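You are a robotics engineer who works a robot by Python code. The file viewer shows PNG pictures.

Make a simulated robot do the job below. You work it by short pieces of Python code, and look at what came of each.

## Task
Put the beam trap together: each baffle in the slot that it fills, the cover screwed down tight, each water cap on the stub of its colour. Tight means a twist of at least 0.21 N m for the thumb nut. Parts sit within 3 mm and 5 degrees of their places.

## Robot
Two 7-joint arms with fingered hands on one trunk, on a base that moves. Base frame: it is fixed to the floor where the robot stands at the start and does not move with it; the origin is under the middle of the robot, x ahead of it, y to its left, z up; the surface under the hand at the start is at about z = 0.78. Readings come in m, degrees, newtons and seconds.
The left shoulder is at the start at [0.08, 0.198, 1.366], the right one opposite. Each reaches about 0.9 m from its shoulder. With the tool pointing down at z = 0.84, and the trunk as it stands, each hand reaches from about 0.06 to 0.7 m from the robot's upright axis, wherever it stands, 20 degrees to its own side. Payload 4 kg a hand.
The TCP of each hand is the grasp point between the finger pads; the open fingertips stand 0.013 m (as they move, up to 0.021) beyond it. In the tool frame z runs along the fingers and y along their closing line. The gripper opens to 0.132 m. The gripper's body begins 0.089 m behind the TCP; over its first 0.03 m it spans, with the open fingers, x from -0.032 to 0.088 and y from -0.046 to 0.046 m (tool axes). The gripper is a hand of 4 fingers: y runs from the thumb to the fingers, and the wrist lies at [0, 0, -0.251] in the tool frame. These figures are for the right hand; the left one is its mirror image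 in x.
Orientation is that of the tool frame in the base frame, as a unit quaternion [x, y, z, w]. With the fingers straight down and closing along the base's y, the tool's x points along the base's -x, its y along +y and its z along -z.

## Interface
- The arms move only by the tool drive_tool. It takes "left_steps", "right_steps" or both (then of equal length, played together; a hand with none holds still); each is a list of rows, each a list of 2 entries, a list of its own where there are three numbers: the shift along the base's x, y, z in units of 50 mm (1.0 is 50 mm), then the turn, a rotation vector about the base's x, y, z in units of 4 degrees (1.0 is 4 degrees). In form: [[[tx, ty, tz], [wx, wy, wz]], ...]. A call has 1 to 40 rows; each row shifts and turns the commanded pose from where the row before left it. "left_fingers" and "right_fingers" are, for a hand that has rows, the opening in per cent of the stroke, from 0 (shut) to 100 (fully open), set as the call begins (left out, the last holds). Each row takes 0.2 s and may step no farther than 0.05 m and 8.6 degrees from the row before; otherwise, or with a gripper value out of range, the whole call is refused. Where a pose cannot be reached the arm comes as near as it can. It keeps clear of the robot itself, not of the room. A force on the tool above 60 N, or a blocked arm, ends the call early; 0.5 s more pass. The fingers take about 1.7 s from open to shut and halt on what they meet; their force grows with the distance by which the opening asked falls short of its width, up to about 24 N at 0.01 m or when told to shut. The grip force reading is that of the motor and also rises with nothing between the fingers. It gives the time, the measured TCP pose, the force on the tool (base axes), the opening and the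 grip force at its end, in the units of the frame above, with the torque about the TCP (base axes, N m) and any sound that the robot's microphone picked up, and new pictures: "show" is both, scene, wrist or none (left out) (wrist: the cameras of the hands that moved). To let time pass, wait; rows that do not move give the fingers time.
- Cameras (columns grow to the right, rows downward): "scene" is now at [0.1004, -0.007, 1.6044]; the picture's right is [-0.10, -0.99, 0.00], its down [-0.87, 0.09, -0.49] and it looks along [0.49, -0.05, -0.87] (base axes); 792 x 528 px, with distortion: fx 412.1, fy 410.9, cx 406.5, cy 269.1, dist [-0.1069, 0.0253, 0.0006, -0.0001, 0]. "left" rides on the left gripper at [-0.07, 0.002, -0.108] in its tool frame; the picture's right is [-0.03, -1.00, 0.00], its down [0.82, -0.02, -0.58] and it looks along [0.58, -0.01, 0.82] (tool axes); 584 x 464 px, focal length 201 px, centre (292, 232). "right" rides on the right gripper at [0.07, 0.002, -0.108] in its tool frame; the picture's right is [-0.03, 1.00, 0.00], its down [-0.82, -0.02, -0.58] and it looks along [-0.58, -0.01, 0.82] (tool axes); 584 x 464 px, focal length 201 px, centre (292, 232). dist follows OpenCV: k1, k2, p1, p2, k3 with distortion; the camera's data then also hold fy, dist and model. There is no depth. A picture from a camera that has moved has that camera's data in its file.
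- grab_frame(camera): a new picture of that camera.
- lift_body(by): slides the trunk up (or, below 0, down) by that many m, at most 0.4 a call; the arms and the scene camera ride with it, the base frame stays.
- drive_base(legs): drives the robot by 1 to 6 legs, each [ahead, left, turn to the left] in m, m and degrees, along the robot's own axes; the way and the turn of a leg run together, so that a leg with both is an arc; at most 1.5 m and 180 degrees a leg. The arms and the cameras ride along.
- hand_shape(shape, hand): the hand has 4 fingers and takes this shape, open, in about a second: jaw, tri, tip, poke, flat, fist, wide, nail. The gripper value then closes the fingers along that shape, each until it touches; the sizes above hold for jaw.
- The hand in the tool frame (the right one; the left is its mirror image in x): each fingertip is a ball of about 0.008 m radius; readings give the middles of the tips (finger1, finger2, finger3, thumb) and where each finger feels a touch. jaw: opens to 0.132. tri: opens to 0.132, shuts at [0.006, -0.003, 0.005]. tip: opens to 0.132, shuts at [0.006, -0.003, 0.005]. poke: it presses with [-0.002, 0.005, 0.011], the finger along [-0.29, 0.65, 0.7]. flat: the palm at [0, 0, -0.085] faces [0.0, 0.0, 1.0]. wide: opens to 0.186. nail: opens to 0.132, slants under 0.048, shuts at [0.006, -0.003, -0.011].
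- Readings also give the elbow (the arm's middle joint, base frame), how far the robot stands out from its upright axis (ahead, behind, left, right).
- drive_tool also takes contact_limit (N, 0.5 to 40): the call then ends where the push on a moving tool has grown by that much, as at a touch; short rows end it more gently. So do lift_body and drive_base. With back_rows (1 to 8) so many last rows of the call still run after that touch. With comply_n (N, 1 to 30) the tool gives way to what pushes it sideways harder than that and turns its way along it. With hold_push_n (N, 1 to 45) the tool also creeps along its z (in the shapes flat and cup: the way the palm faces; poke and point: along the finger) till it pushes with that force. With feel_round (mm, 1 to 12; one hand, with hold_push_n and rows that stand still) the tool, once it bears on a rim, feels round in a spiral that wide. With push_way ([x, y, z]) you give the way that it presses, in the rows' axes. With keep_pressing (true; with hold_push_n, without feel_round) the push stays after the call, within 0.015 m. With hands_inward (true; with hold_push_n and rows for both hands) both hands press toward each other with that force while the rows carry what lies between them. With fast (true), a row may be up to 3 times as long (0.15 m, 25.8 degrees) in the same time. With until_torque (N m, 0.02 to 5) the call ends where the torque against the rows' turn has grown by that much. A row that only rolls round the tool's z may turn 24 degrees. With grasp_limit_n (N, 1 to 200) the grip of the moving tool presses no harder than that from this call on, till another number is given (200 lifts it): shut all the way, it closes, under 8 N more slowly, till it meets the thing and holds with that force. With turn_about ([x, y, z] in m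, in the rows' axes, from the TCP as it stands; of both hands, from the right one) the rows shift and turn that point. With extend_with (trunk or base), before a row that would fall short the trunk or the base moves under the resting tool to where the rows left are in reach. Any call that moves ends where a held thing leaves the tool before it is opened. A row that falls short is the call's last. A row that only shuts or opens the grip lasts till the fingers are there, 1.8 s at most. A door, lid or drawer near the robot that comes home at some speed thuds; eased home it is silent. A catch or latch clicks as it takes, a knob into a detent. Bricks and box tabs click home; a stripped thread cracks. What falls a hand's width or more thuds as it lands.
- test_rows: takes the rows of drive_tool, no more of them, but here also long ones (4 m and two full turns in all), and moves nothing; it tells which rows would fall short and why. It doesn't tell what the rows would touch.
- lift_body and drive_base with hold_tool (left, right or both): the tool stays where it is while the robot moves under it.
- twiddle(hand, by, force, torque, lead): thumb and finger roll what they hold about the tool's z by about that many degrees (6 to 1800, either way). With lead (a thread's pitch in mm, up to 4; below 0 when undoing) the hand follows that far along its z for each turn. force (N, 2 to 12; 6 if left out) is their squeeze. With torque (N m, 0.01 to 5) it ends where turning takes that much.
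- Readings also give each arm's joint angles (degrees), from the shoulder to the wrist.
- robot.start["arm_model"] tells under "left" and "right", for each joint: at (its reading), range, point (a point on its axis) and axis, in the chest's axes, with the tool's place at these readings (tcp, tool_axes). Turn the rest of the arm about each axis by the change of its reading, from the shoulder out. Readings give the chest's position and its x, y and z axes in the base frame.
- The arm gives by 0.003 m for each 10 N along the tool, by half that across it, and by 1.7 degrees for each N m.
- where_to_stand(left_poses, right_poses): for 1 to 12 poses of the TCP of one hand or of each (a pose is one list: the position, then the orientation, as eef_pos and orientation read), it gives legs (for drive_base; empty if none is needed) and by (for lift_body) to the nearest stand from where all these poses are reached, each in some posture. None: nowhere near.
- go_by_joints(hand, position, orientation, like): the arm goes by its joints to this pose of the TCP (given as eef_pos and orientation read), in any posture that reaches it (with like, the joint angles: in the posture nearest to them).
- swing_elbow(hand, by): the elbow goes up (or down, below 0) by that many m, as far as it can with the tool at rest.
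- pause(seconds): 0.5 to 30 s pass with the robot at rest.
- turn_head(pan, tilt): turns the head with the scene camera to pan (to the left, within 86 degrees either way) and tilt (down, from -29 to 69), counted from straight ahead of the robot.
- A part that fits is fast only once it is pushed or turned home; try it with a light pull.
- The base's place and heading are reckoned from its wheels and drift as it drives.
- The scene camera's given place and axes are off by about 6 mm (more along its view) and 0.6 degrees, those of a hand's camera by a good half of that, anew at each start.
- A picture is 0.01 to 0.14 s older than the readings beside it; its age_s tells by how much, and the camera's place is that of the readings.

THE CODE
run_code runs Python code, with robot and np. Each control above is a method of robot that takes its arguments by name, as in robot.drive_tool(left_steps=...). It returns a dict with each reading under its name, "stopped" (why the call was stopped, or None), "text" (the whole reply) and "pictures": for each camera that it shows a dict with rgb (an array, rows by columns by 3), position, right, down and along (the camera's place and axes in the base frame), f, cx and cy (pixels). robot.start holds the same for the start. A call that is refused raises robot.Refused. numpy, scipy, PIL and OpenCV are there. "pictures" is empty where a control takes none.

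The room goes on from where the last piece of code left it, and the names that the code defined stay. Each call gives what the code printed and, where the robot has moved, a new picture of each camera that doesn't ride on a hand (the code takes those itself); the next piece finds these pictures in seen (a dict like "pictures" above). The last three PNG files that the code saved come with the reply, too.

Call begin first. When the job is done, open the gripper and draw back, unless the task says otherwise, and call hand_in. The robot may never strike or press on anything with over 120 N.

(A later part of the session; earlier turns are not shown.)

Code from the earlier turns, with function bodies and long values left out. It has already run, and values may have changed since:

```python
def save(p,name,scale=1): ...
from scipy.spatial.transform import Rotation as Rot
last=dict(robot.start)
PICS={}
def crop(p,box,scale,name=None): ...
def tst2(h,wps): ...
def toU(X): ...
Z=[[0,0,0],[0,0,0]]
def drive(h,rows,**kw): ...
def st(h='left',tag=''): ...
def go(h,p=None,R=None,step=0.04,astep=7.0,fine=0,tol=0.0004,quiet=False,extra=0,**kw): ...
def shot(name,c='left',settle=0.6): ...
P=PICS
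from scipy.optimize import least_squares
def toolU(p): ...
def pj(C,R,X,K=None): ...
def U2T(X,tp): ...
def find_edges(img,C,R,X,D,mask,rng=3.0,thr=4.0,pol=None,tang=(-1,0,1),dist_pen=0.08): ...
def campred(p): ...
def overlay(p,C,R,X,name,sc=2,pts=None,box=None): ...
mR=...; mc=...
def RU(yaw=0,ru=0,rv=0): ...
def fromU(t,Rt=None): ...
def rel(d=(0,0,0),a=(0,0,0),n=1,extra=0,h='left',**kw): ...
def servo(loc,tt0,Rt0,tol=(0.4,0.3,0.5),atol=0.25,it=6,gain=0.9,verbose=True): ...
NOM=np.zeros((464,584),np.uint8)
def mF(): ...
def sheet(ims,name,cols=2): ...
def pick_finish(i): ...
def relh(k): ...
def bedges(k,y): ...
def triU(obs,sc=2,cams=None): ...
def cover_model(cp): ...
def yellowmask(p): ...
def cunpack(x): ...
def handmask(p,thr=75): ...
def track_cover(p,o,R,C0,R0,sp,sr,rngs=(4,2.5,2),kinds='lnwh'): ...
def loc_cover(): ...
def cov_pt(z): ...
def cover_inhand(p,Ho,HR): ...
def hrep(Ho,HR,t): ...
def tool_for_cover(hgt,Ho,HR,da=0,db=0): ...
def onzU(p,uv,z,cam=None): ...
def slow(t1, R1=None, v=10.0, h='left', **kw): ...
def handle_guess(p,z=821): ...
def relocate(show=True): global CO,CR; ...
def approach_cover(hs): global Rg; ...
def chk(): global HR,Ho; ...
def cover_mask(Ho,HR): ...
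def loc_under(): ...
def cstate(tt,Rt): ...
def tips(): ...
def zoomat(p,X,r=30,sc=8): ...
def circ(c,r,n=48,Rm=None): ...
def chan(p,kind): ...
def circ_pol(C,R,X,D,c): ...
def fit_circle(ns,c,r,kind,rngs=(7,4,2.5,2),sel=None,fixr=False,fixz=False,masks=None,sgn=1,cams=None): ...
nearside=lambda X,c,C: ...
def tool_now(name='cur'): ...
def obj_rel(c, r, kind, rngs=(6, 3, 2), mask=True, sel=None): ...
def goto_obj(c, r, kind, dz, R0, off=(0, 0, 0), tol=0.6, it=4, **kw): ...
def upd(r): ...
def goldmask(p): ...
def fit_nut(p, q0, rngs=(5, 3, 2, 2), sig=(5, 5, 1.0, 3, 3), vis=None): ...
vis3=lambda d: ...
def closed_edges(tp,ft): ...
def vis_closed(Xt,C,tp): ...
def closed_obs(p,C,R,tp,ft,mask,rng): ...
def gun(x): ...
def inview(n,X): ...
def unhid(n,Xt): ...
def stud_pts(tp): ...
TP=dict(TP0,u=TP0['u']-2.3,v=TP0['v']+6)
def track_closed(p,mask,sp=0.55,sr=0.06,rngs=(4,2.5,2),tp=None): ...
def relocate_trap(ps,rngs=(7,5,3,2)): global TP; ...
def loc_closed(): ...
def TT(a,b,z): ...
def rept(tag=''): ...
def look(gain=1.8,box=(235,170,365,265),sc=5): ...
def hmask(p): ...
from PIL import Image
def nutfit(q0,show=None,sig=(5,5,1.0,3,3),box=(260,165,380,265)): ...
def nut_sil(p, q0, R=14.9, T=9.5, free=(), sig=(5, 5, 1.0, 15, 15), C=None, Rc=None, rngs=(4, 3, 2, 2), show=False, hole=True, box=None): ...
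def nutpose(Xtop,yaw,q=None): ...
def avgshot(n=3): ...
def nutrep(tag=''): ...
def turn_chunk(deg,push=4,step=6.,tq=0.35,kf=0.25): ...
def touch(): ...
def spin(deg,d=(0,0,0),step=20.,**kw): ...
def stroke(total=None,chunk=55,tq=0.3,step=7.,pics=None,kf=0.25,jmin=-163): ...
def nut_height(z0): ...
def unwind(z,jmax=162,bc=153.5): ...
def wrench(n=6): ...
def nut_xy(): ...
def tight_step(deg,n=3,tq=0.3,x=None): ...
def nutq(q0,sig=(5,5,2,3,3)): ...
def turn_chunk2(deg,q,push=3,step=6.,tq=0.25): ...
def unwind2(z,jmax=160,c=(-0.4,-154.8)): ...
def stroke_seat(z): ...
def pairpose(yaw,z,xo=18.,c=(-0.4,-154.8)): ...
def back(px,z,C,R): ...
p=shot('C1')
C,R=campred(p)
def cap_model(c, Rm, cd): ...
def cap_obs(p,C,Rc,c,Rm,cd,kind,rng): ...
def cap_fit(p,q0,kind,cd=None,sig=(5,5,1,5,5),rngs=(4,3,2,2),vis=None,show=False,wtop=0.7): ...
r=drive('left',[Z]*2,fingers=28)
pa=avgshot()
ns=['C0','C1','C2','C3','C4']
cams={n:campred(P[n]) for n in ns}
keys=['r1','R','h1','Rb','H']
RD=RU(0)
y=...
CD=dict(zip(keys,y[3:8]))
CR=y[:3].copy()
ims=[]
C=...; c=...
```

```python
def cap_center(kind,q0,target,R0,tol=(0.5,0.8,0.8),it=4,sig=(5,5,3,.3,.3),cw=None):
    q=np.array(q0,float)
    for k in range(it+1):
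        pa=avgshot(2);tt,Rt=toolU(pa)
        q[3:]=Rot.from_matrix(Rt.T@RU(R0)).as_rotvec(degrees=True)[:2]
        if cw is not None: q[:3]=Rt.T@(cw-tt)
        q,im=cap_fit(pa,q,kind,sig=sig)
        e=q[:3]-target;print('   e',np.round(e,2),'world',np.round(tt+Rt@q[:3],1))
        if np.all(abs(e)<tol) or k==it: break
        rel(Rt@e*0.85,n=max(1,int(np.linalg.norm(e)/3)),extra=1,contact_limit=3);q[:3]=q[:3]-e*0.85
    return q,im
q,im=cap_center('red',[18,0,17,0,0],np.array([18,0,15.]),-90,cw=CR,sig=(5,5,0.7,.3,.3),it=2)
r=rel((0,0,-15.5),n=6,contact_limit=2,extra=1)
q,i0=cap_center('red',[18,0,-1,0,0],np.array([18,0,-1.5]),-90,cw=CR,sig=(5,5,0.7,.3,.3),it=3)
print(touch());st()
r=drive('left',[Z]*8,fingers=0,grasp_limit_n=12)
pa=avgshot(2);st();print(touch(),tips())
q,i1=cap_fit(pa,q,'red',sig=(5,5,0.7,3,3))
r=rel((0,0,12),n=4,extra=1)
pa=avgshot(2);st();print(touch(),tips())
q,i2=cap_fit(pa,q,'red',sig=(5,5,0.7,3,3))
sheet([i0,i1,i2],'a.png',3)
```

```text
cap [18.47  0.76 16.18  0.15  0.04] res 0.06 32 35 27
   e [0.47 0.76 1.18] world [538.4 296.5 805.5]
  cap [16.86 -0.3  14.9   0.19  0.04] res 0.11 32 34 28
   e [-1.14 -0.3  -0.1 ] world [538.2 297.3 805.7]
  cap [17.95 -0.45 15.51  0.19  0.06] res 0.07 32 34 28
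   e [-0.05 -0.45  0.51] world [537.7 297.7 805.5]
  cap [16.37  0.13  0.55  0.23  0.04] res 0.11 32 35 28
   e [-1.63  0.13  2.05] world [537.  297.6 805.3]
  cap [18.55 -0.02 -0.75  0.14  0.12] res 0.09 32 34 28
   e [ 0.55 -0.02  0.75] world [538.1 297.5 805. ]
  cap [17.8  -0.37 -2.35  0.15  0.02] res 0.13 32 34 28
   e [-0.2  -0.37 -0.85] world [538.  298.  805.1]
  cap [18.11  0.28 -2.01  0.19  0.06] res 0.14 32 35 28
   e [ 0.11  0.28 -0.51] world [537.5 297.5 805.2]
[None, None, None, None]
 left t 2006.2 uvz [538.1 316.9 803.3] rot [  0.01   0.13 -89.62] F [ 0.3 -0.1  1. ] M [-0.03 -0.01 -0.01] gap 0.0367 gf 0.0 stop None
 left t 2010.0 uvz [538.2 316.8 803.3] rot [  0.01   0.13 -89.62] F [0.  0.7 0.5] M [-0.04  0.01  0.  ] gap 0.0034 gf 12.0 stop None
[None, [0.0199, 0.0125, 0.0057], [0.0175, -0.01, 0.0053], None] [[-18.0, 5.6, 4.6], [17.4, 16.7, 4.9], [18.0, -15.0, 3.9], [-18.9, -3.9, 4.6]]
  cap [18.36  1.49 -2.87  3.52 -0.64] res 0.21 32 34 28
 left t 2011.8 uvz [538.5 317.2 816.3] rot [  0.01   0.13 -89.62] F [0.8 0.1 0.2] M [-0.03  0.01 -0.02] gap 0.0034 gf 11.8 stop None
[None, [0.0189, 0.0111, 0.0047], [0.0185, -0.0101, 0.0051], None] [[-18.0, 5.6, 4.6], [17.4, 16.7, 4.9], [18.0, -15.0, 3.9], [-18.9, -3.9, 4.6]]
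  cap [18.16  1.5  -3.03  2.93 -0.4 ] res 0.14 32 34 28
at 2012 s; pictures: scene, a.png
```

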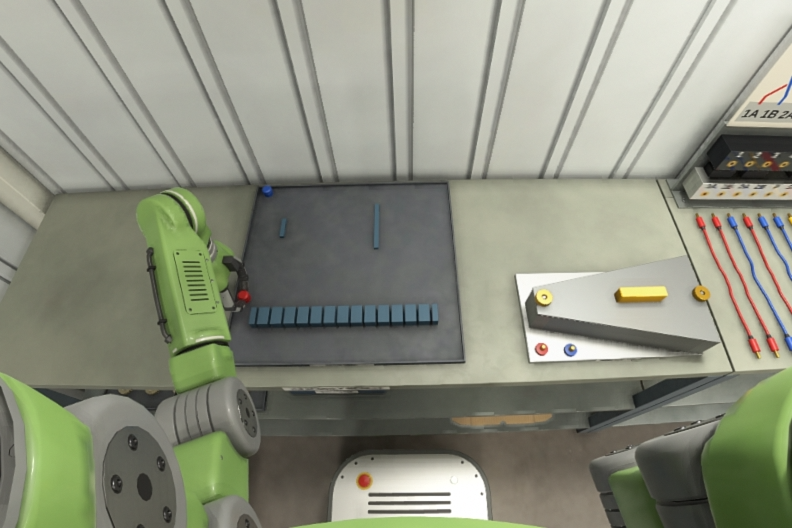

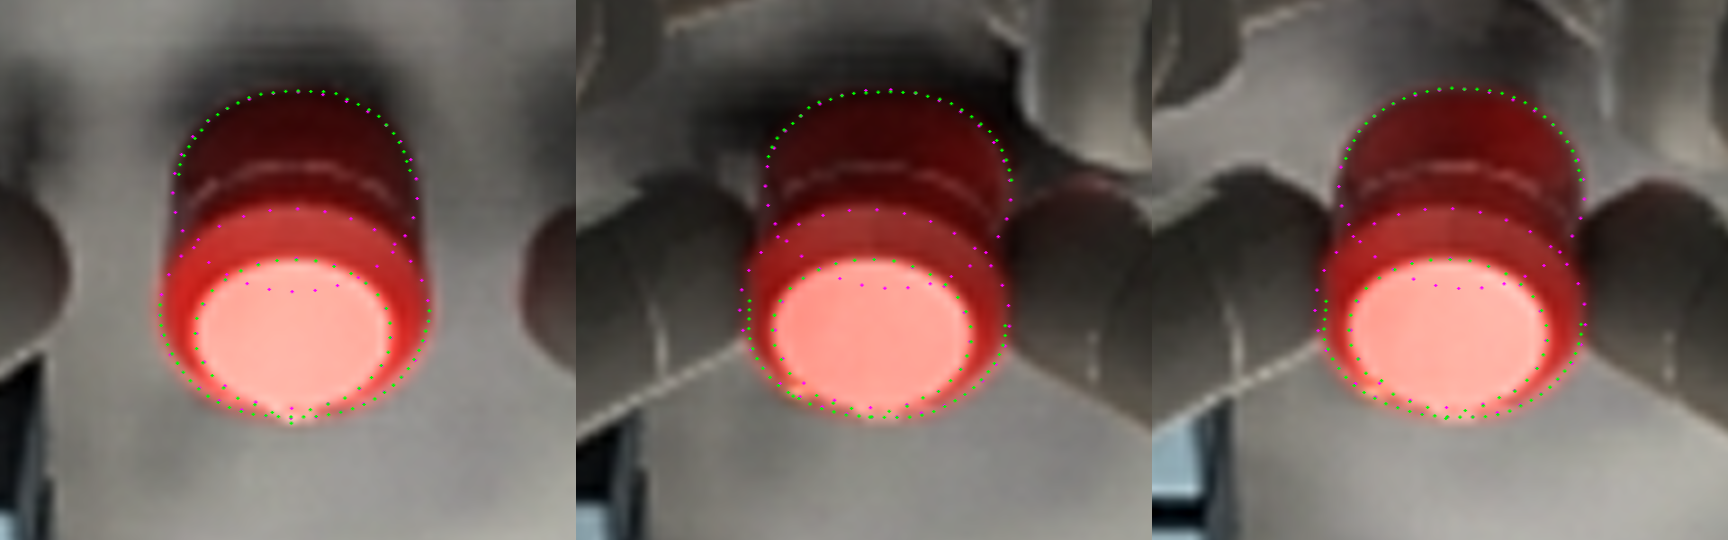

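```python
QC=q.copy()
slow([540,300,860],RU(-90),v=12)
slow([545,100,862],RU(-20),v=25)
slow([470,-120,868],RU(0),v=28)
print(tst2('left',[fromU([405,-190,868],RU(0)),fromU([400,-280,855],RU(0)),fromU([400,-280,812],RU(0)),fromU([396,-335,812],RU(0))]))
slow([410,-200,885],RU(0),v=20)
p1=shot('W0')
slow([405,-270,885],RU(0),v=20)
p2=shot('W1');st();print(touch(),last['left_joint angles'])
TP=dict(TP,u=TP['u']-4,v=TP['v']+7)
relocate_trap([p1,p2],rngs=(10,7,5,3,2));relocate_trap([p1,p2],rngs=(3,2,2));print(TP['u'],TP['v'],TP['yaw'])
tt,Rt=rept();t=P['cur']['trk']
STUB={'red':(-71.8,149.4),'blue':(-75.8,94.7)}
X=np.vstack([circ(TT(*STUB[k],z),r,16)[0] for k in STUB for z,r in ((-42.6,5),(-53.2,11.6))]+[circ(TT(0,154,20),15,24)[0]])
overlay(P['cur'],t['C'],t['R'],X,'a.png',2)
q,i2=cap_fit(P['cur'],QC,'red',sig=(5,5,0.7,3,3))
```

```text
4 every row is in reach
 left t 2024.9 uvz [ 402.7 -269.6  884.5] rot [ 0.09 -0.24  0.26] F [ 0.4 -0.4 -0.2] M [0.   0.   0.05] gap 0.0034 gf 11.9 stop None
[None, [0.0197, 0.0124, 0.0053], [0.0194, -0.0105, 0.0054], None] [-60.7, 22.0, 23.3, 68.1, 118.8, 149.3, 90.4]
   [ 492.34 -426.89  853.97    0.04] 0.14 90
   [ 491.16 -427.01  853.79   -0.14] 0.14 84
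   [ 492.36 -426.89  853.96    0.05] 0.14 90
   [ 491.16 -427.03  853.78   -0.14] 0.14 84
491.7604905623238 -426.9594863816671 -0.04550471285278895
 abz [-89.68 156.85  30.92] ang [-0.   -0.03  0.27] F [-0.3  0.2  0.1] M [-0.04  0.01  0.02] gf 12.1 res 0.13 84
  cap [19.4   1.5  -1.71  1.44  0.55] res 0.14 32 34 28
at 2026 s; pictures: scene, a.png
```

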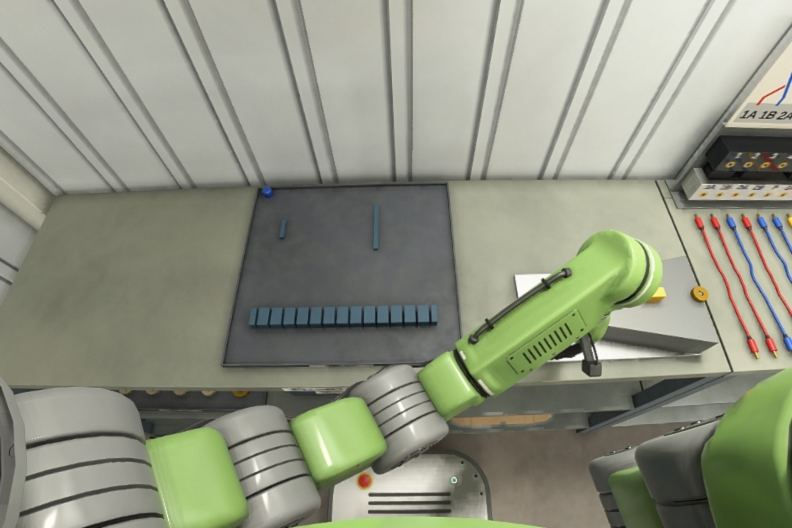

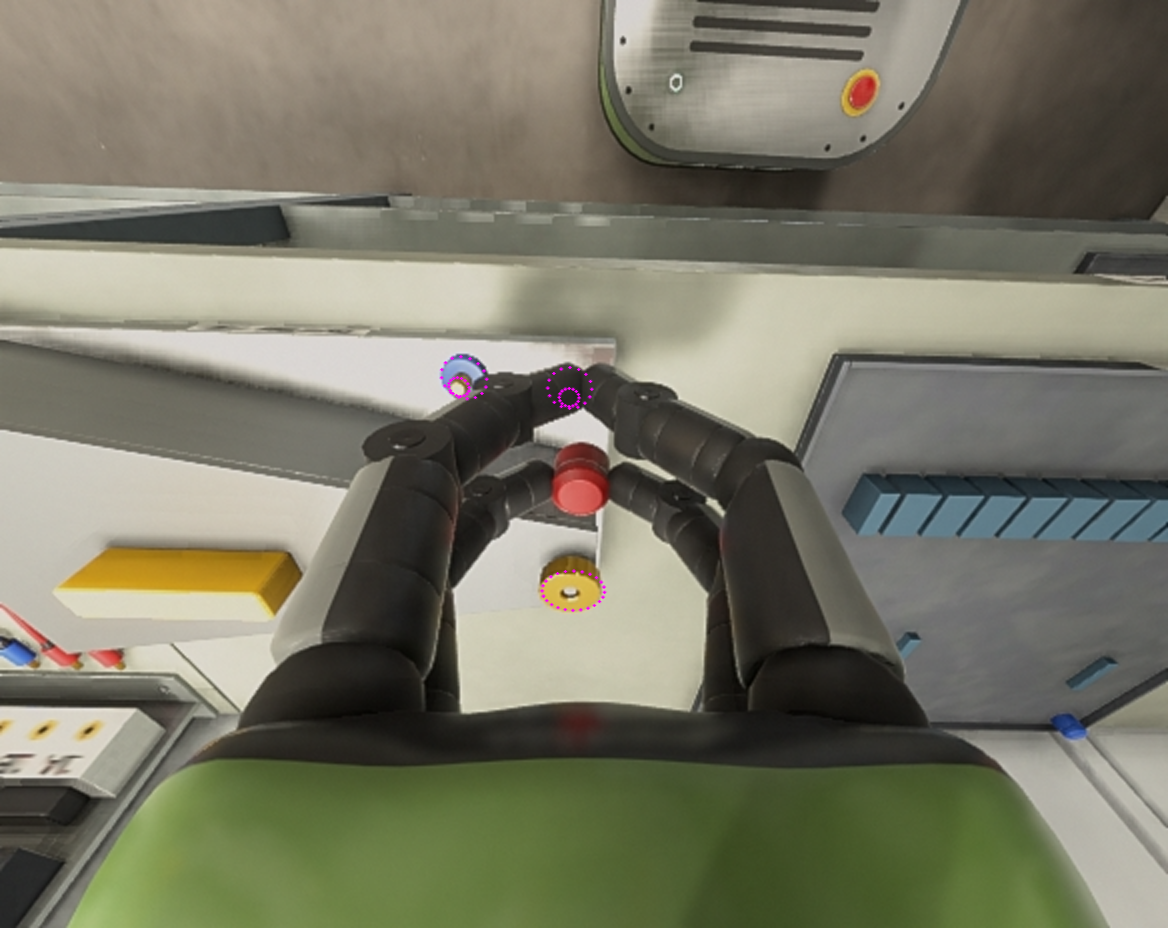

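```python
def cappose(Xmouth,yaw=0,q=None):
    q=QC if q is None else q
    Rm=Rot.from_rotvec([q[3],q[4],0],degrees=True).as_matrix();R=RU(yaw)@Rm.T
    return np.array(Xmouth)-R@(q[:3]+Rm[:,2]*CD['H']),R
def caprep(kind,tag='',zfix=None,sig=(5,5,0.05,3,3)):
    global QC
    tt,Rt,t=loc_closed();pa=avgshot(2)
    q,im=cap_fit(pa,QC,kind,sig=sig)
    Rm=Rot.from_rotvec([q[3],q[4],0],degrees=True).as_matrix();top=tt+Rt@q[:3];ax=Rt@Rm[:,2];mouth=top+ax*CD['H']
    print(tag,'mouth',np.round(U2T(mouth,TP),2),'top',np.round(U2T(top,TP),2),'tilt',np.round(np.degrees(ax[:2]),1),'F',np.round(mF(),1),'res',round(t['res'],2),t['N'],'gf',last['left_gripper_force'])
    return q,im,t,pa
QC=np.array([18.9,1.5,-2.2,2,0])
slow(*cappose(TT(*STUB['red'],-20)),v=8)
servo(loc_closed,*cappose(TT(*STUB['red'],-22)),tol=(0.6,0.6,1),atol=0.4,it=3)
q,im,t,pa=caprep('red')
X=np.vstack([circ(TT(*STUB[k],z),r,16)[0] for k in STUB for z,r in ((-42.6,5),(-53.2,11.6))])
p2=dict(pa);p2['rgb']=np.clip(pa['rgb']*1.3,0,255)
overlay(p2,t['C'],t['R'],X,'a.png',9,box=(205,175,335,275));Image.fromarray(im).save('b.png')
```

```text
servo 0 e [-0.94  1.44 -2.6 ] ea [ 0.06 -0.05  0.2 ] x [-0.2  0.2 -0.3] res 0.16 90
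  servo 1 e [-0.72 -0.11 -1.54] ea [-0.04  0.02  0.14] x [-0.1 -0.   0.1] res 0.14 82
  servo 2 e [-0.34 -0.33 -0.04] ea [-0.   -0.06  0.15] x [-0.1  0.1 -0.7] res 0.19 80
  cap [19.12  1.52 -2.19  2.07  2.02] res 0.26 32 34 24
 mouth [-70.58 149.63 -22.03] top [-71.23 149.61  -3.12] tilt [2.  0.1] F [ 0.  -0.3 -0.1] res 0.19 78 gf 12.2
at 2031 s; pictures: scene, a.png, b.png
```

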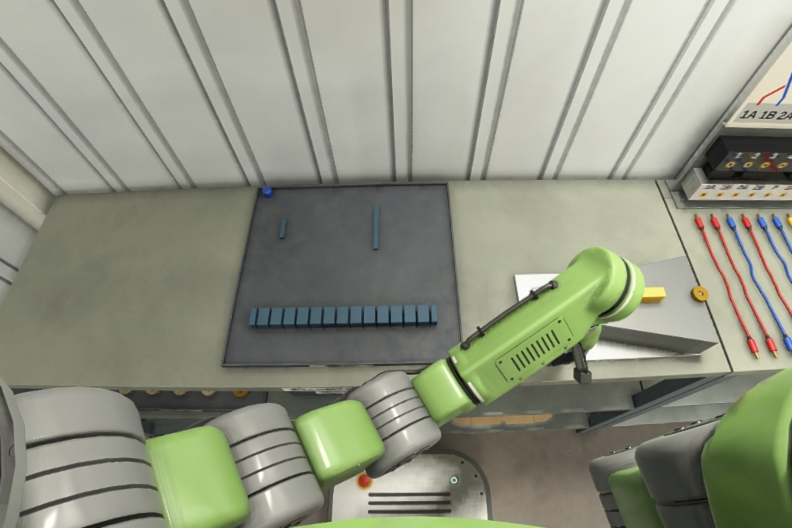

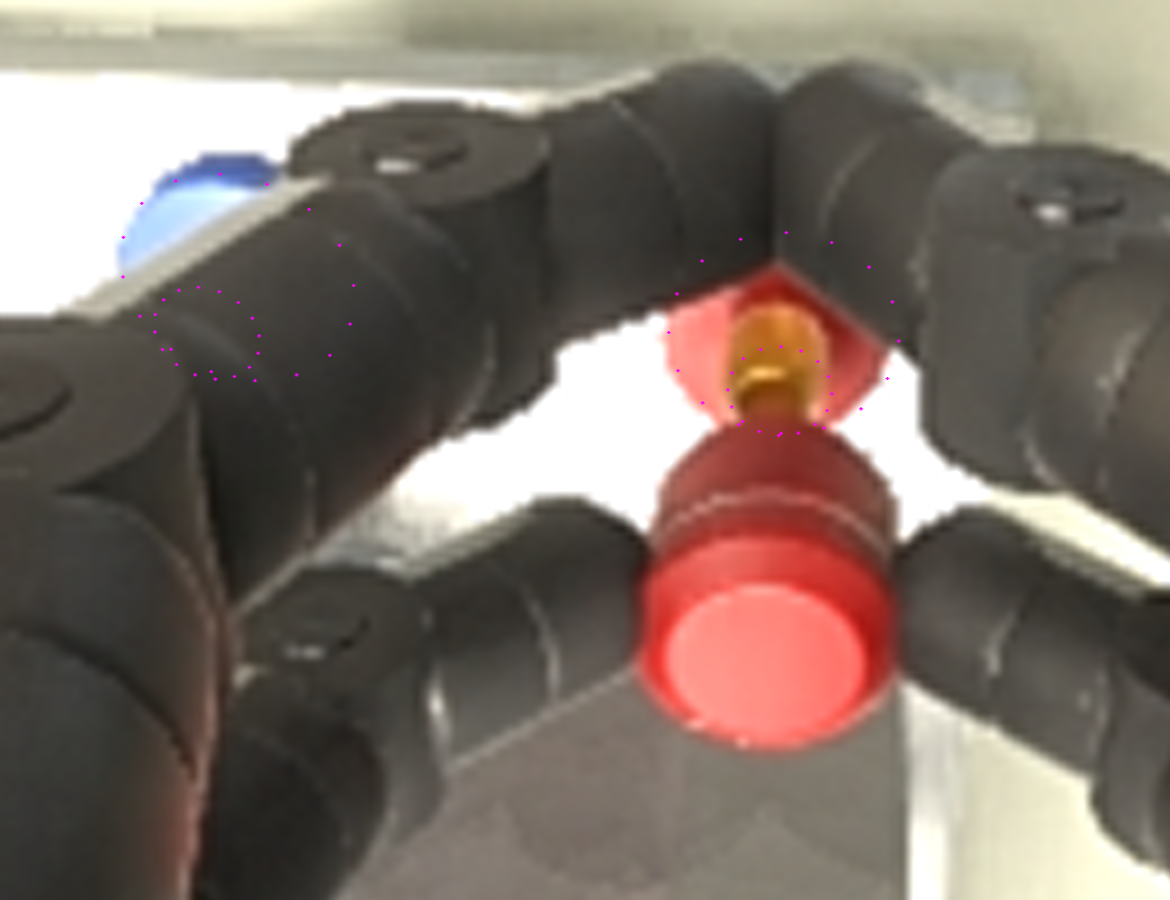

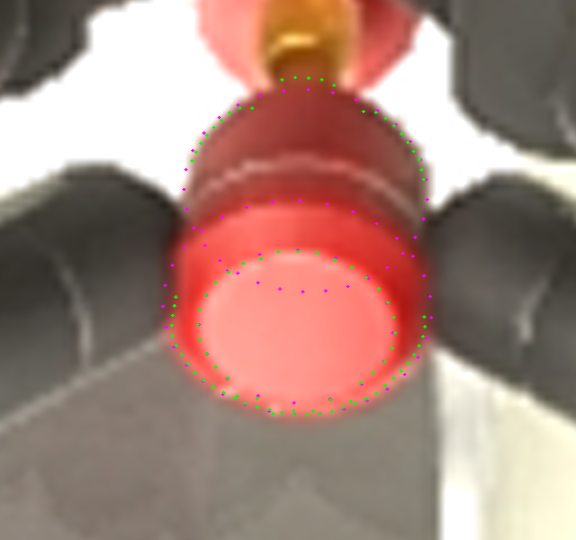

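```python
QC=np.array([19.0,1.5,-2.2,2,0.9])
SR=(-71.8,149.1)
rel((-0.8,-0.4,-15),n=6,extra=1,contact_limit=2)
servo(loc_closed,*cappose(TT(*SR,-39.5)),tol=(0.4,0.4,1),atol=0.4,it=5)
q,i1,t,pa=caprep('red')
r=rel((0,0,-14),n=14,contact_limit=2.5,extra=2)
q,i2,t,pa=caprep('red');print(touch())
sheet([i1,i2],'a.png')
```

```text
servo 0 e [ 0.94 -1.18 -2.24] ea [0.07 0.88 0.18] x [0.4 0.7 0.3] res 0.15 55
  servo 1 e [ 0.18  0.43 -0.18] ea [0.01 0.29 0.13] x [-0.   0.6  0. ] res 0.21 52
  servo 2 e [0.4  0.76 0.51] ea [-0.04  0.25  0.09] x [0.4 0.4 0.2] res 0.13 49
  servo 3 e [-0.57  0.58  0.56] ea [0.02 0.28 0.15] x [ 0.4  0.2 -0.4] res 0.1 47
  servo 4 e [-0.84 -1.07 -0.63] ea [-0.01  0.25  0.2 ] x [0.3 0.3 0.5] res 0.17 56
  servo 5 e [-0.23 -1.09 -0.21] ea [-0.03  0.34  0.13] x [0.3 0.7 0.1] res 0.13 51
  cap [19.15  1.53 -2.2   1.9   0.42] res 0.15 32 34 10
 mouth [-71.48 150.05 -39.17] top [-71.44 150.07 -20.25] tilt [-0.1 -0.1] F [ 0.1 -0.5 -0.6] res 0.14 50 gf 12.2
   >> stopped in row 16 (left hand): the force on the tool changed by as much as was asked; the commanded pose now lies on the row's line, as far along as the tool got
  cap [19.34  1.52 -2.2   3.86  0.84] res 0.27 31 34 10
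 mouth [-71.34 148.14 -52.31] top [-71.44 147.54 -33.4 ] tilt [0.3 1.8] F [ 0.9 -0.4  0.4] res 0.16 40 gf 12.1
[None, [0.0196, 0.0113, 0.0053], [0.0185, -0.0096, 0.0047], None]
at 2045 s; pictures: scene, a.png
```

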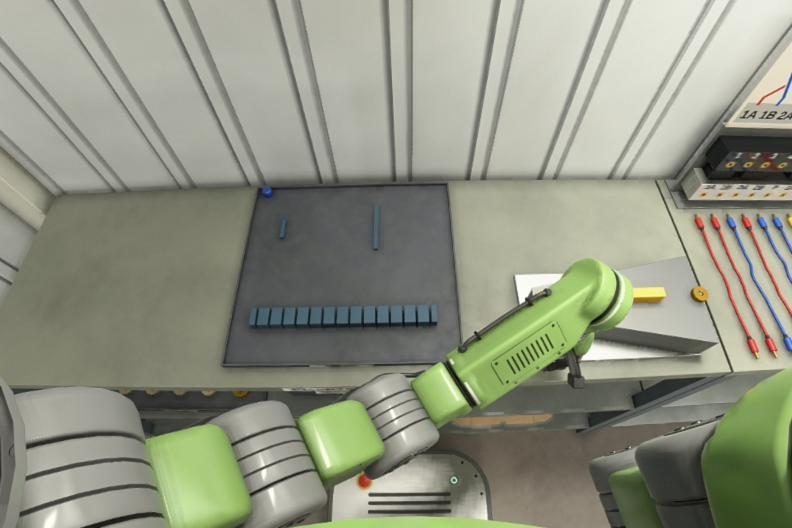

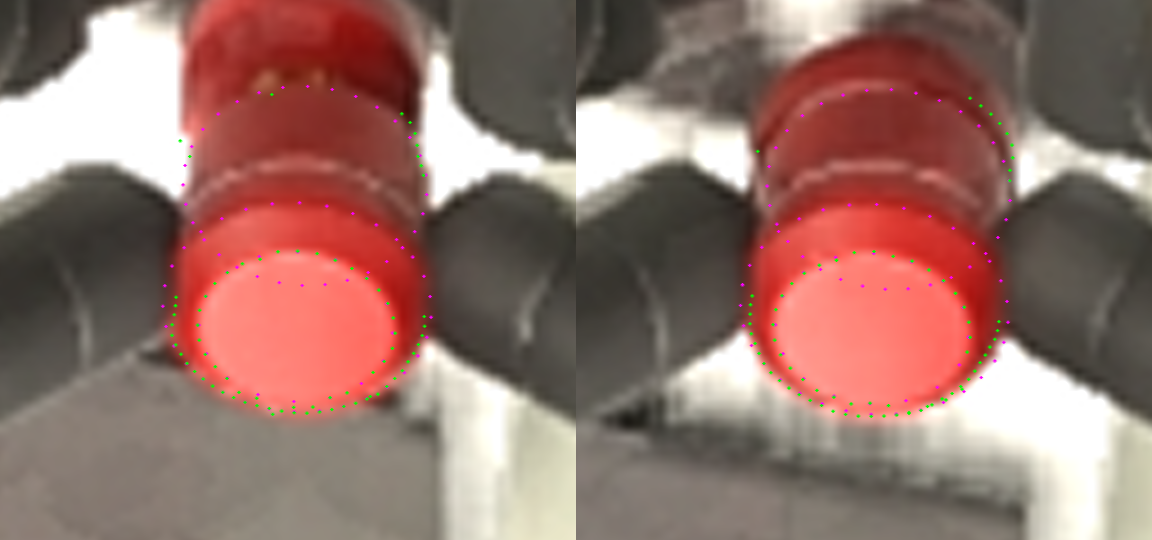

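```python
ims=[]
for F_ in (4,8):
    r=drive('left',[Z]*8,hold_push_n=F_,push_way=[0,0,-1]);print('in call',np.round(mF(),1))
    q,im,t,pa=caprep('red',sig=(0.3,5,2,3,3));ims.append(im);print(touch(),'TCP z',round(U2T(toolU(P['cur'])[0],TP)[2],1))
sheet(ims,'a.png')
```

```text
in call [0.2 1.  3.3]
  cap [18.95  1.14 -3.33  3.54 -0.99] res 0.4 31 34 13
 mouth [-72.24 149.59 -51.8 ] top [-71.77 149.11 -32.89] tilt [-1.4  1.5] F [-0.   1.   3.6] res 0.13 42 gf 11.6
[None, [0.019, 0.0107, 0.005], [0.0185, -0.0106, 0.0049], None] TCP z -36.5
in call [-0.4  1.3  6.7]
  cap [19.07  0.88 -4.55  2.8  -0.23] res 0.28 31 34 11
 mouth [-71.55 148.35 -52.13] top [-71.39 148.16 -33.21] tilt [-0.5  0.6] F [-0.3  0.5  6.8] res 0.14 41 gf 11.5
[None, [0.0188, 0.0115, 0.0037], [0.0196, -0.0111, 0.0035], None] TCP z -38.7
at 2051 s; pictures: scene, a.png
```

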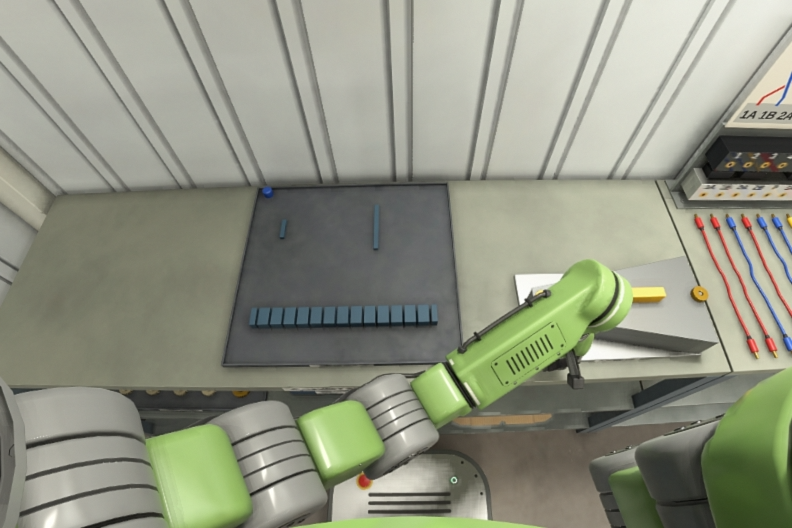

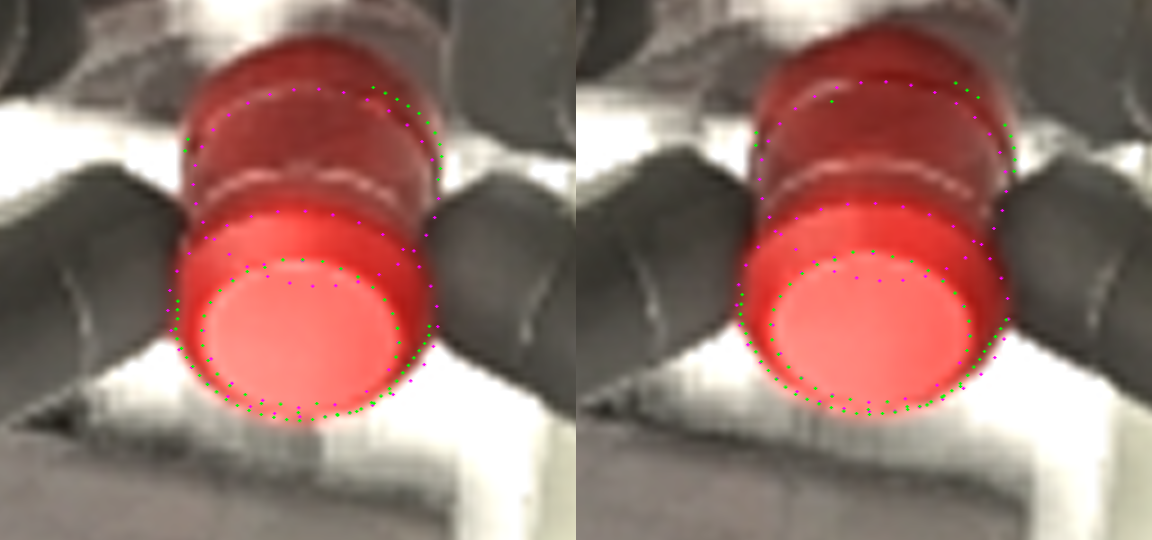

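```python
ims=[]
for k in range(4):
    r=rel((0,0,1.6),n=2,extra=2,contact_limit=8)
    q,im,t,pa=caprep('red',sig=(0.3,5,2,3,3));ims.append(im)
    if mF()[2]<-2.5: break
sheet(ims,'a.png',2)
```

```text
cap [19.13  0.82 -4.38  1.19 -0.2 ] res 0.24 31 35 6
 mouth [-71.49 147.76 -52.12] top [-71.4  148.14 -33.2 ] tilt [-0.3 -1.1] F [-0.3  1.1  5.3] res 0.14 44 gf 12.3
  cap [19.05  1.07 -3.92  3.66 -0.83] res 0.31 31 34 8
 mouth [-71.94 148.85 -51.87] top [-71.58 148.36 -32.95] tilt [-1.1  1.5] F [ 0.2 -0.5  2.5] res 0.09 41 gf 12.3
  cap [19.07  1.04 -3.58  3.23 -0.42] res 0.3 30 34 8
 mouth [-71.96 148.79 -51.76] top [-71.71 148.43 -32.85] tilt [-0.8  1.1] F [0.5 0.  0.3] res 0.12 42 gf 12.5
  cap [19.1   1.18 -3.29  2.38  0.35] res 0.33 31 35 6
 mouth [-71.7  147.69 -51.08] top [-71.71 147.63 -32.15] tilt [0.  0.2] F [ 0.6  0.1 -0.2] res 0.13 43 gf 11.8
at 2060 s; pictures: scene, a.png
```

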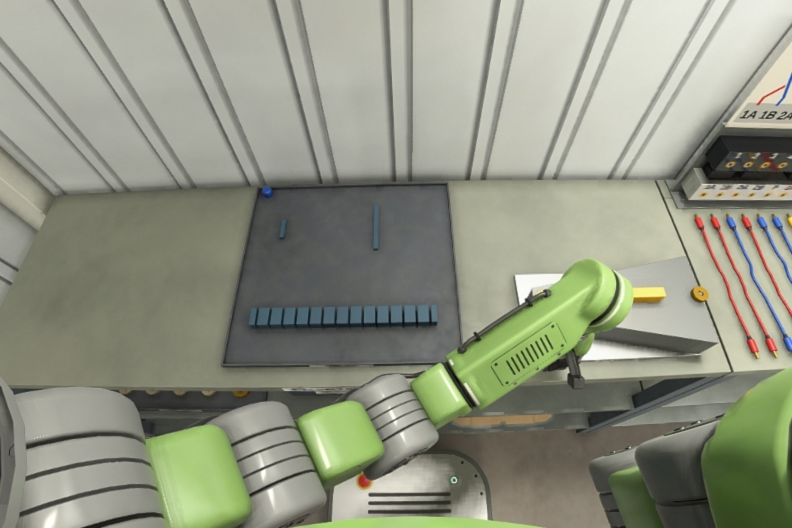

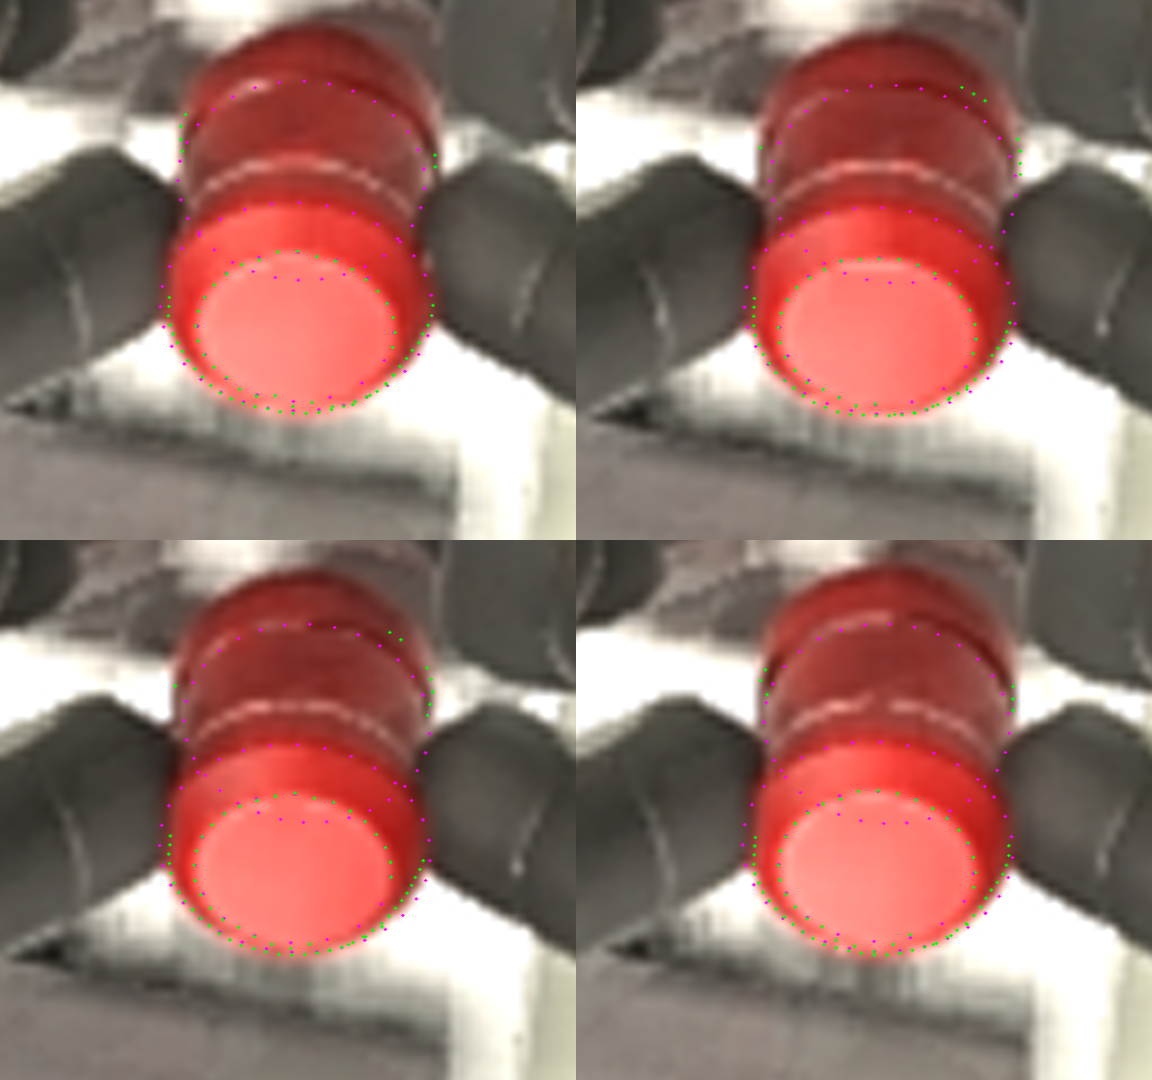

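```python
ims=[]
r=rel((0,0,3),n=3,extra=2,contact_limit=4)
q,im,t,pa=caprep('red',sig=(0.3,5,2,3,3));ims.append(im)
r=drive('left',[Z]*8,hold_push_n=4,push_way=[0,0,-1])
q,im,t,pa=caprep('red',sig=(0.3,5,2,3,3));ims.append(im)
sheet(ims,'a.png',2)
print(last['left_joint angles'],CD)
```

```text
cap [19.08  1.32 -3.36 -0.67  3.62] res 0.23 31 34 6
 mouth [-71.29 147.79 -48.46] top [-72.41 148.75 -29.59] tilt [ 3.4 -2.9] F [ 1.5 -1.2 -0.6] res 0.12 45 gf 12.1
  cap [18.86  1.   -5.15  4.69 -1.72] res 0.47 31 34 19
 mouth [-73.07 149.39 -50.92] top [-72.5  148.59 -32.03] tilt [-1.7  2.4] F [1.9 0.5 2.9] res 0.06 43 gf 12.3
[-60.7, 24.2, 11.2, 68.9, 135.4, 128.1, 105.6] {'r1': np.float64(7.6075461979807395), 'R': np.float64(10.669571500984562), 'h1': np.float64(2.151649442801084), 'Rb': np.float64(10.609431303171773), 'H': np.float64(18.92231023484777)}
at 2065 s; pictures: scene, a.png
```

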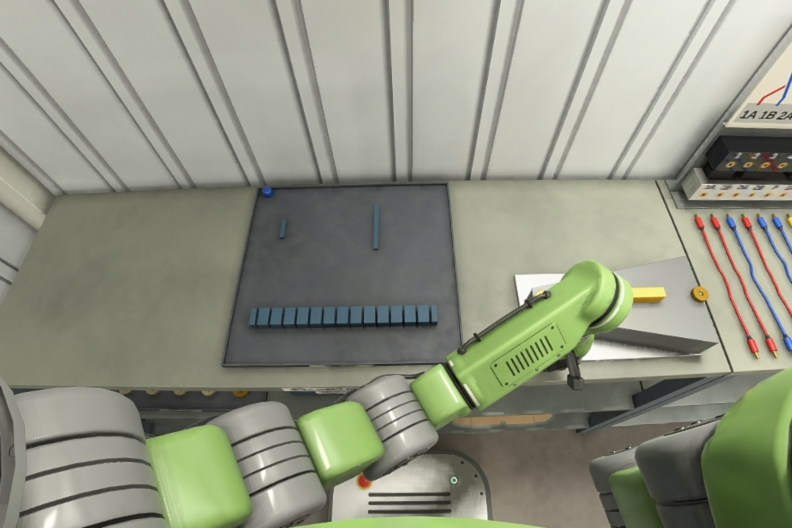

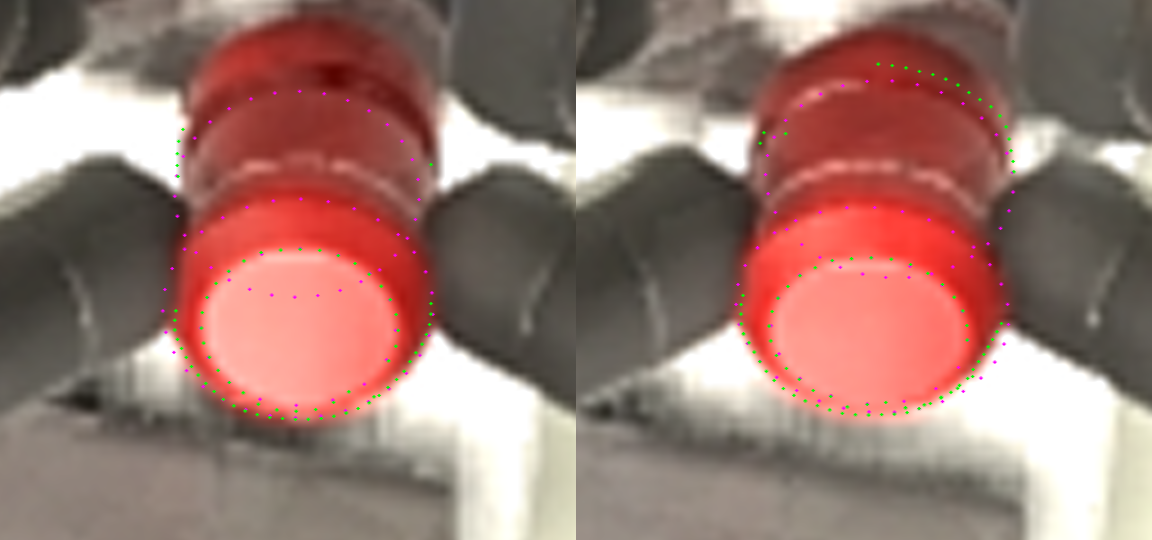

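```python
r=rel((0.5,0,0.8),n=1)
r=drive('left',[Z]*7,fingers=28)
rept();print(touch())
r=rel((0,0,25),n=5,contact_limit=3)
tt,Rt,t=loc_closed();pa=avgshot(3);PICS['R0']=pa;pa['trk']=t
Rv=RU(0,0,-25)
cand=[fromU(TT(-125,135,-15),RU(0,0,-10)),fromU(TT(-135,125,-40),RU(0,0,-10))]
print(tst2('left',cand))
slow(TT(-125,135,-15),RU(0,0,-10),v=10)
slow(TT(-135,125,-40),RU(0,0,-10),v=8,contact_limit=3)
r=drive('left',[Z]*4,fingers=70)
tt,Rt,t=loc_closed();pa=avgshot(4);PICS['R1']=pa;pa['trk']=t;rept()
ims=[]
for n in ('R0','R1'):
    p=P[n];t=p['trk'];c=pj(t['C'],t['R'],TT(*STUB['red'],-45)[None])[0][0].astype(int)
    X=np.vstack([circ(TT(*SR,z),r,24)[0] for z,r in ((-33.2,7.6),(-53.2,11.6))])
    p2=dict(p);p2['rgb']=np.clip(p['rgb']*1.4,0,255)
    ims.append(overlay(p2,t['C'],t['R'],X,None,12,box=(c[0]-30,c[1]-32,c[0]+30,c[1]+32)))
sheet(ims,'a.png');save(pa,'b.png',2)
```

```text
>> heard: snap
 abz [-92.26 150.33 -38.14] ang [-2.18  0.37 -0.2 ] F [-0.1 -0.2  0.1] M [-0.01  0.02  0.  ] gf 0.1 res 0.14 38
[None, None, None, None]
2 every row is in reach
 abz [-134.64  125.07  -42.84] ang [  0.12 -10.01   0.13] F [-0.1  0.2  0.4] M [ 0.04 -0.02 -0.02] gf 0.1 res 0.06 26
at 2078 s; pictures: scene, a.png, b.png
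```

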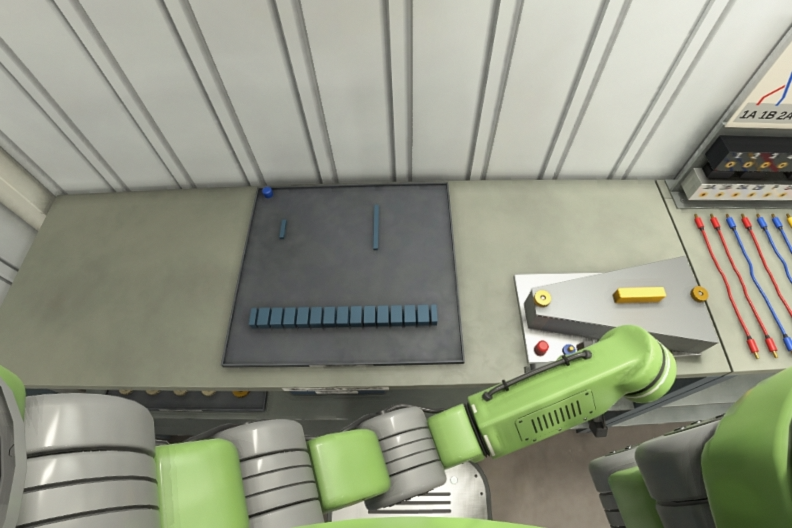

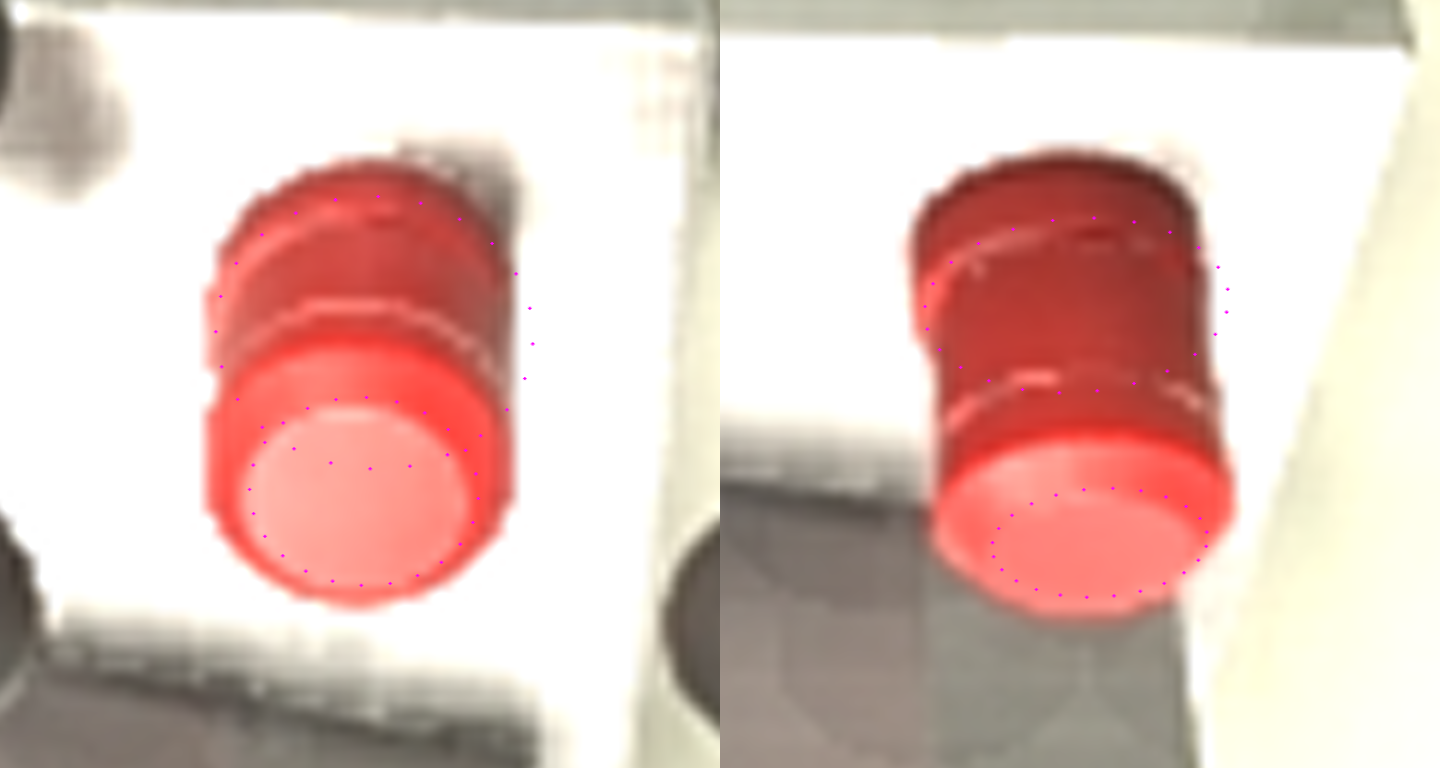

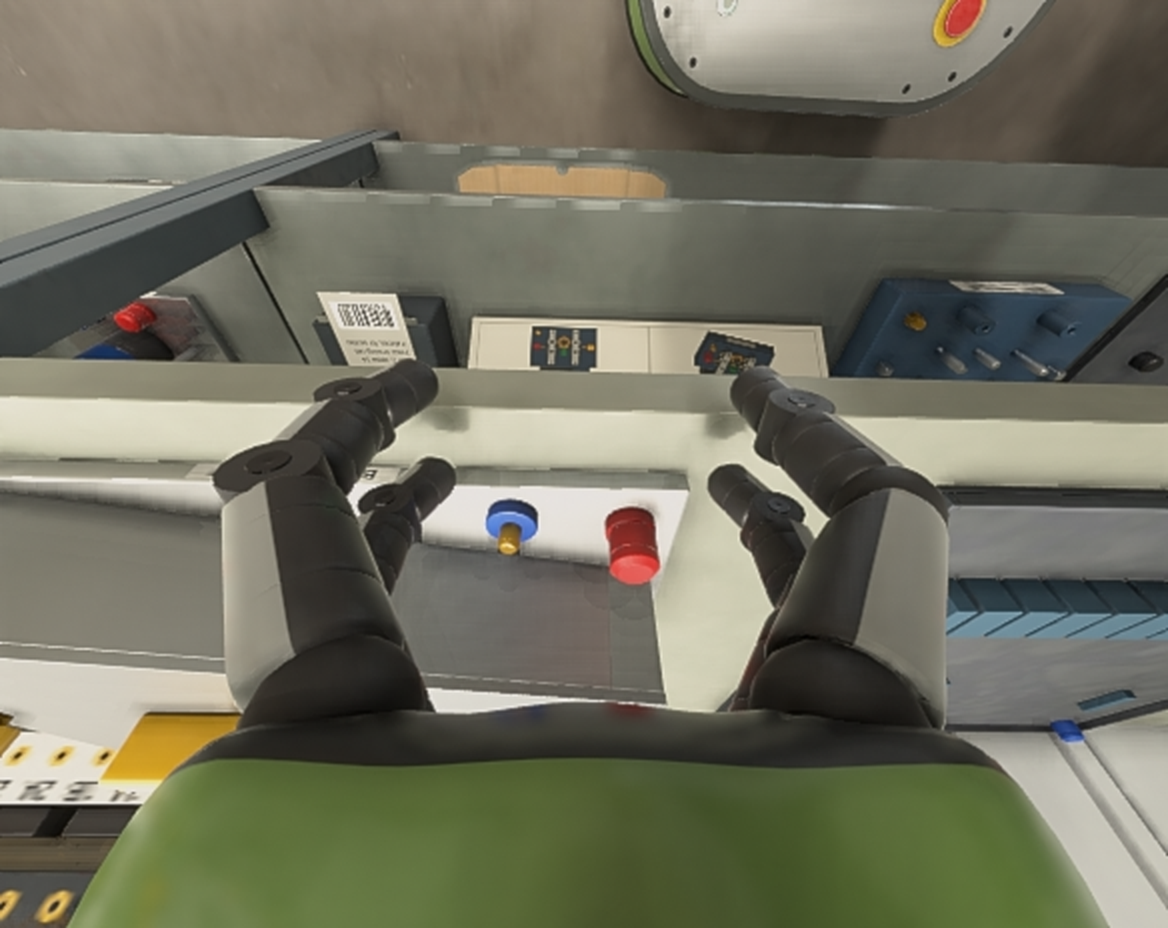

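```python
r=drive('left',[Z]*4,fingers=30)
slow(TT(-125,140,-10),RU(0,0,-5),v=10,contact_limit=3)
slow(TT(-90,149,-12),RU(0),v=10)
def cap_world(kind,z=-33.2,S=None):
    tt,Rt,t=loc_closed();pa=avgshot(2);S=S or STUB[kind]
    q0=np.r_[Rt.T@(TT(*S,z)-tt),Rot.from_matrix(Rt.T@RU(0)).as_rotvec(degrees=True)[:2]]
    q,im=cap_fit(pa,q0,kind,sig=(3,3,0.3,.2,.2),vis=lambda X,i:i<96)
    print('  top',np.round(U2T(tt+Rt@q[:3],TP),2),'TCP',np.round(U2T(tt,TP),1),'F',np.round(mF(),1));return q,im,tt,Rt
q,im,tt,Rt=cap_world('red')
rel(Rt@(q[:3]-np.array([18,0.8,8.])),n=5,extra=1,contact_limit=3)
q,im,tt,Rt=cap_world('red')
rel(Rt@(q[:3]-np.array([18,0.8,-2.])),n=5,extra=1,contact_limit=3)
for k in range(4):
    q,im,tt,Rt=cap_world('red');e=q[:3]-np.array([18,0.8,-2.])
    if np.all(abs(e)<[0.6,0.6,1]): break
    rel(Rt@e*0.8,extra=1)
r=drive('left',[Z]*8,fingers=0,grasp_limit_n=12)
QC=q.copy();ims=[]
q,im,t,pa=caprep('red',sig=(0.3,5,2,.5,.5));ims.append(im);print(touch())
for k in range(3):
    r=rel((0,0,1.2),n=2,extra=2,contact_limit=4)
    q,im,t,pa=caprep('red',sig=(0.3,5,2,.5,.5));ims.append(im)
    if mF()[2]<-2.0: break
sheet(ims,'a.png',2)
```

```text
cap [19.21  2.19 21.7  -0.11  0.2 ] res 0.27 30 35 0
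  top [-71.35 149.08 -33.37] TCP [-90.5 151.3 -11.6] F [ 0.1 -0.1 -0.2]
  cap [18.06  0.01  8.36 -0.1   0.27] res 0.35 28 34 0
  top [-71.31 149.5  -33.41] TCP [-89.3 149.5 -24.9] F [-0.5 -0.5 -0.1]
  cap [17.89  1.04 -3.15 -0.13  0.21] res 0.34 30 35 0
  top [-71.2  148.08 -33.43] TCP [-89.1 149.2 -36.5] F [ 0.1 -0.1 -0.3]
  cap [17.67  1.46 -1.44 -0.11  0.25] res 0.29 30 35 0
  top [-71.1  149.49 -33.42] TCP [-88.8 151.  -34.8] F [ 0.1 -0.1 -0. ]
  cap [17.77  0.63 -2.13 -0.13  0.26] res 0.38 29 34 0
  top [-71.12 149.29 -33.42] TCP [-88.9 149.9 -35.5] F [-0.2 -0.2 -0. ]
  cap [17.91  0.4  -2.85 -0.13 -0.03] res 0.39 30 34 11
 mouth [-71.13 149.5  -52.1 ] top [-71.01 149.5  -33.18] tilt [-0.4  0. ] F [-0.5  0.  -1.5] res 0.1 45 gf 12.3
[None, [0.0193, 0.0107, 0.0052], [0.0197, -0.0108, 0.0047], None]
  cap [17.79  0.39 -2.3  -0.03 -0.15] res 0.45 30 34 12
 mouth [-71.51 149.75 -51.99] top [-71.31 149.73 -33.07] tilt [-0.6  0.1] F [-0.2 -0.4 -4.7] res 0.12 46 gf 11.9
at 2105 s; pictures: scene, a.png
```

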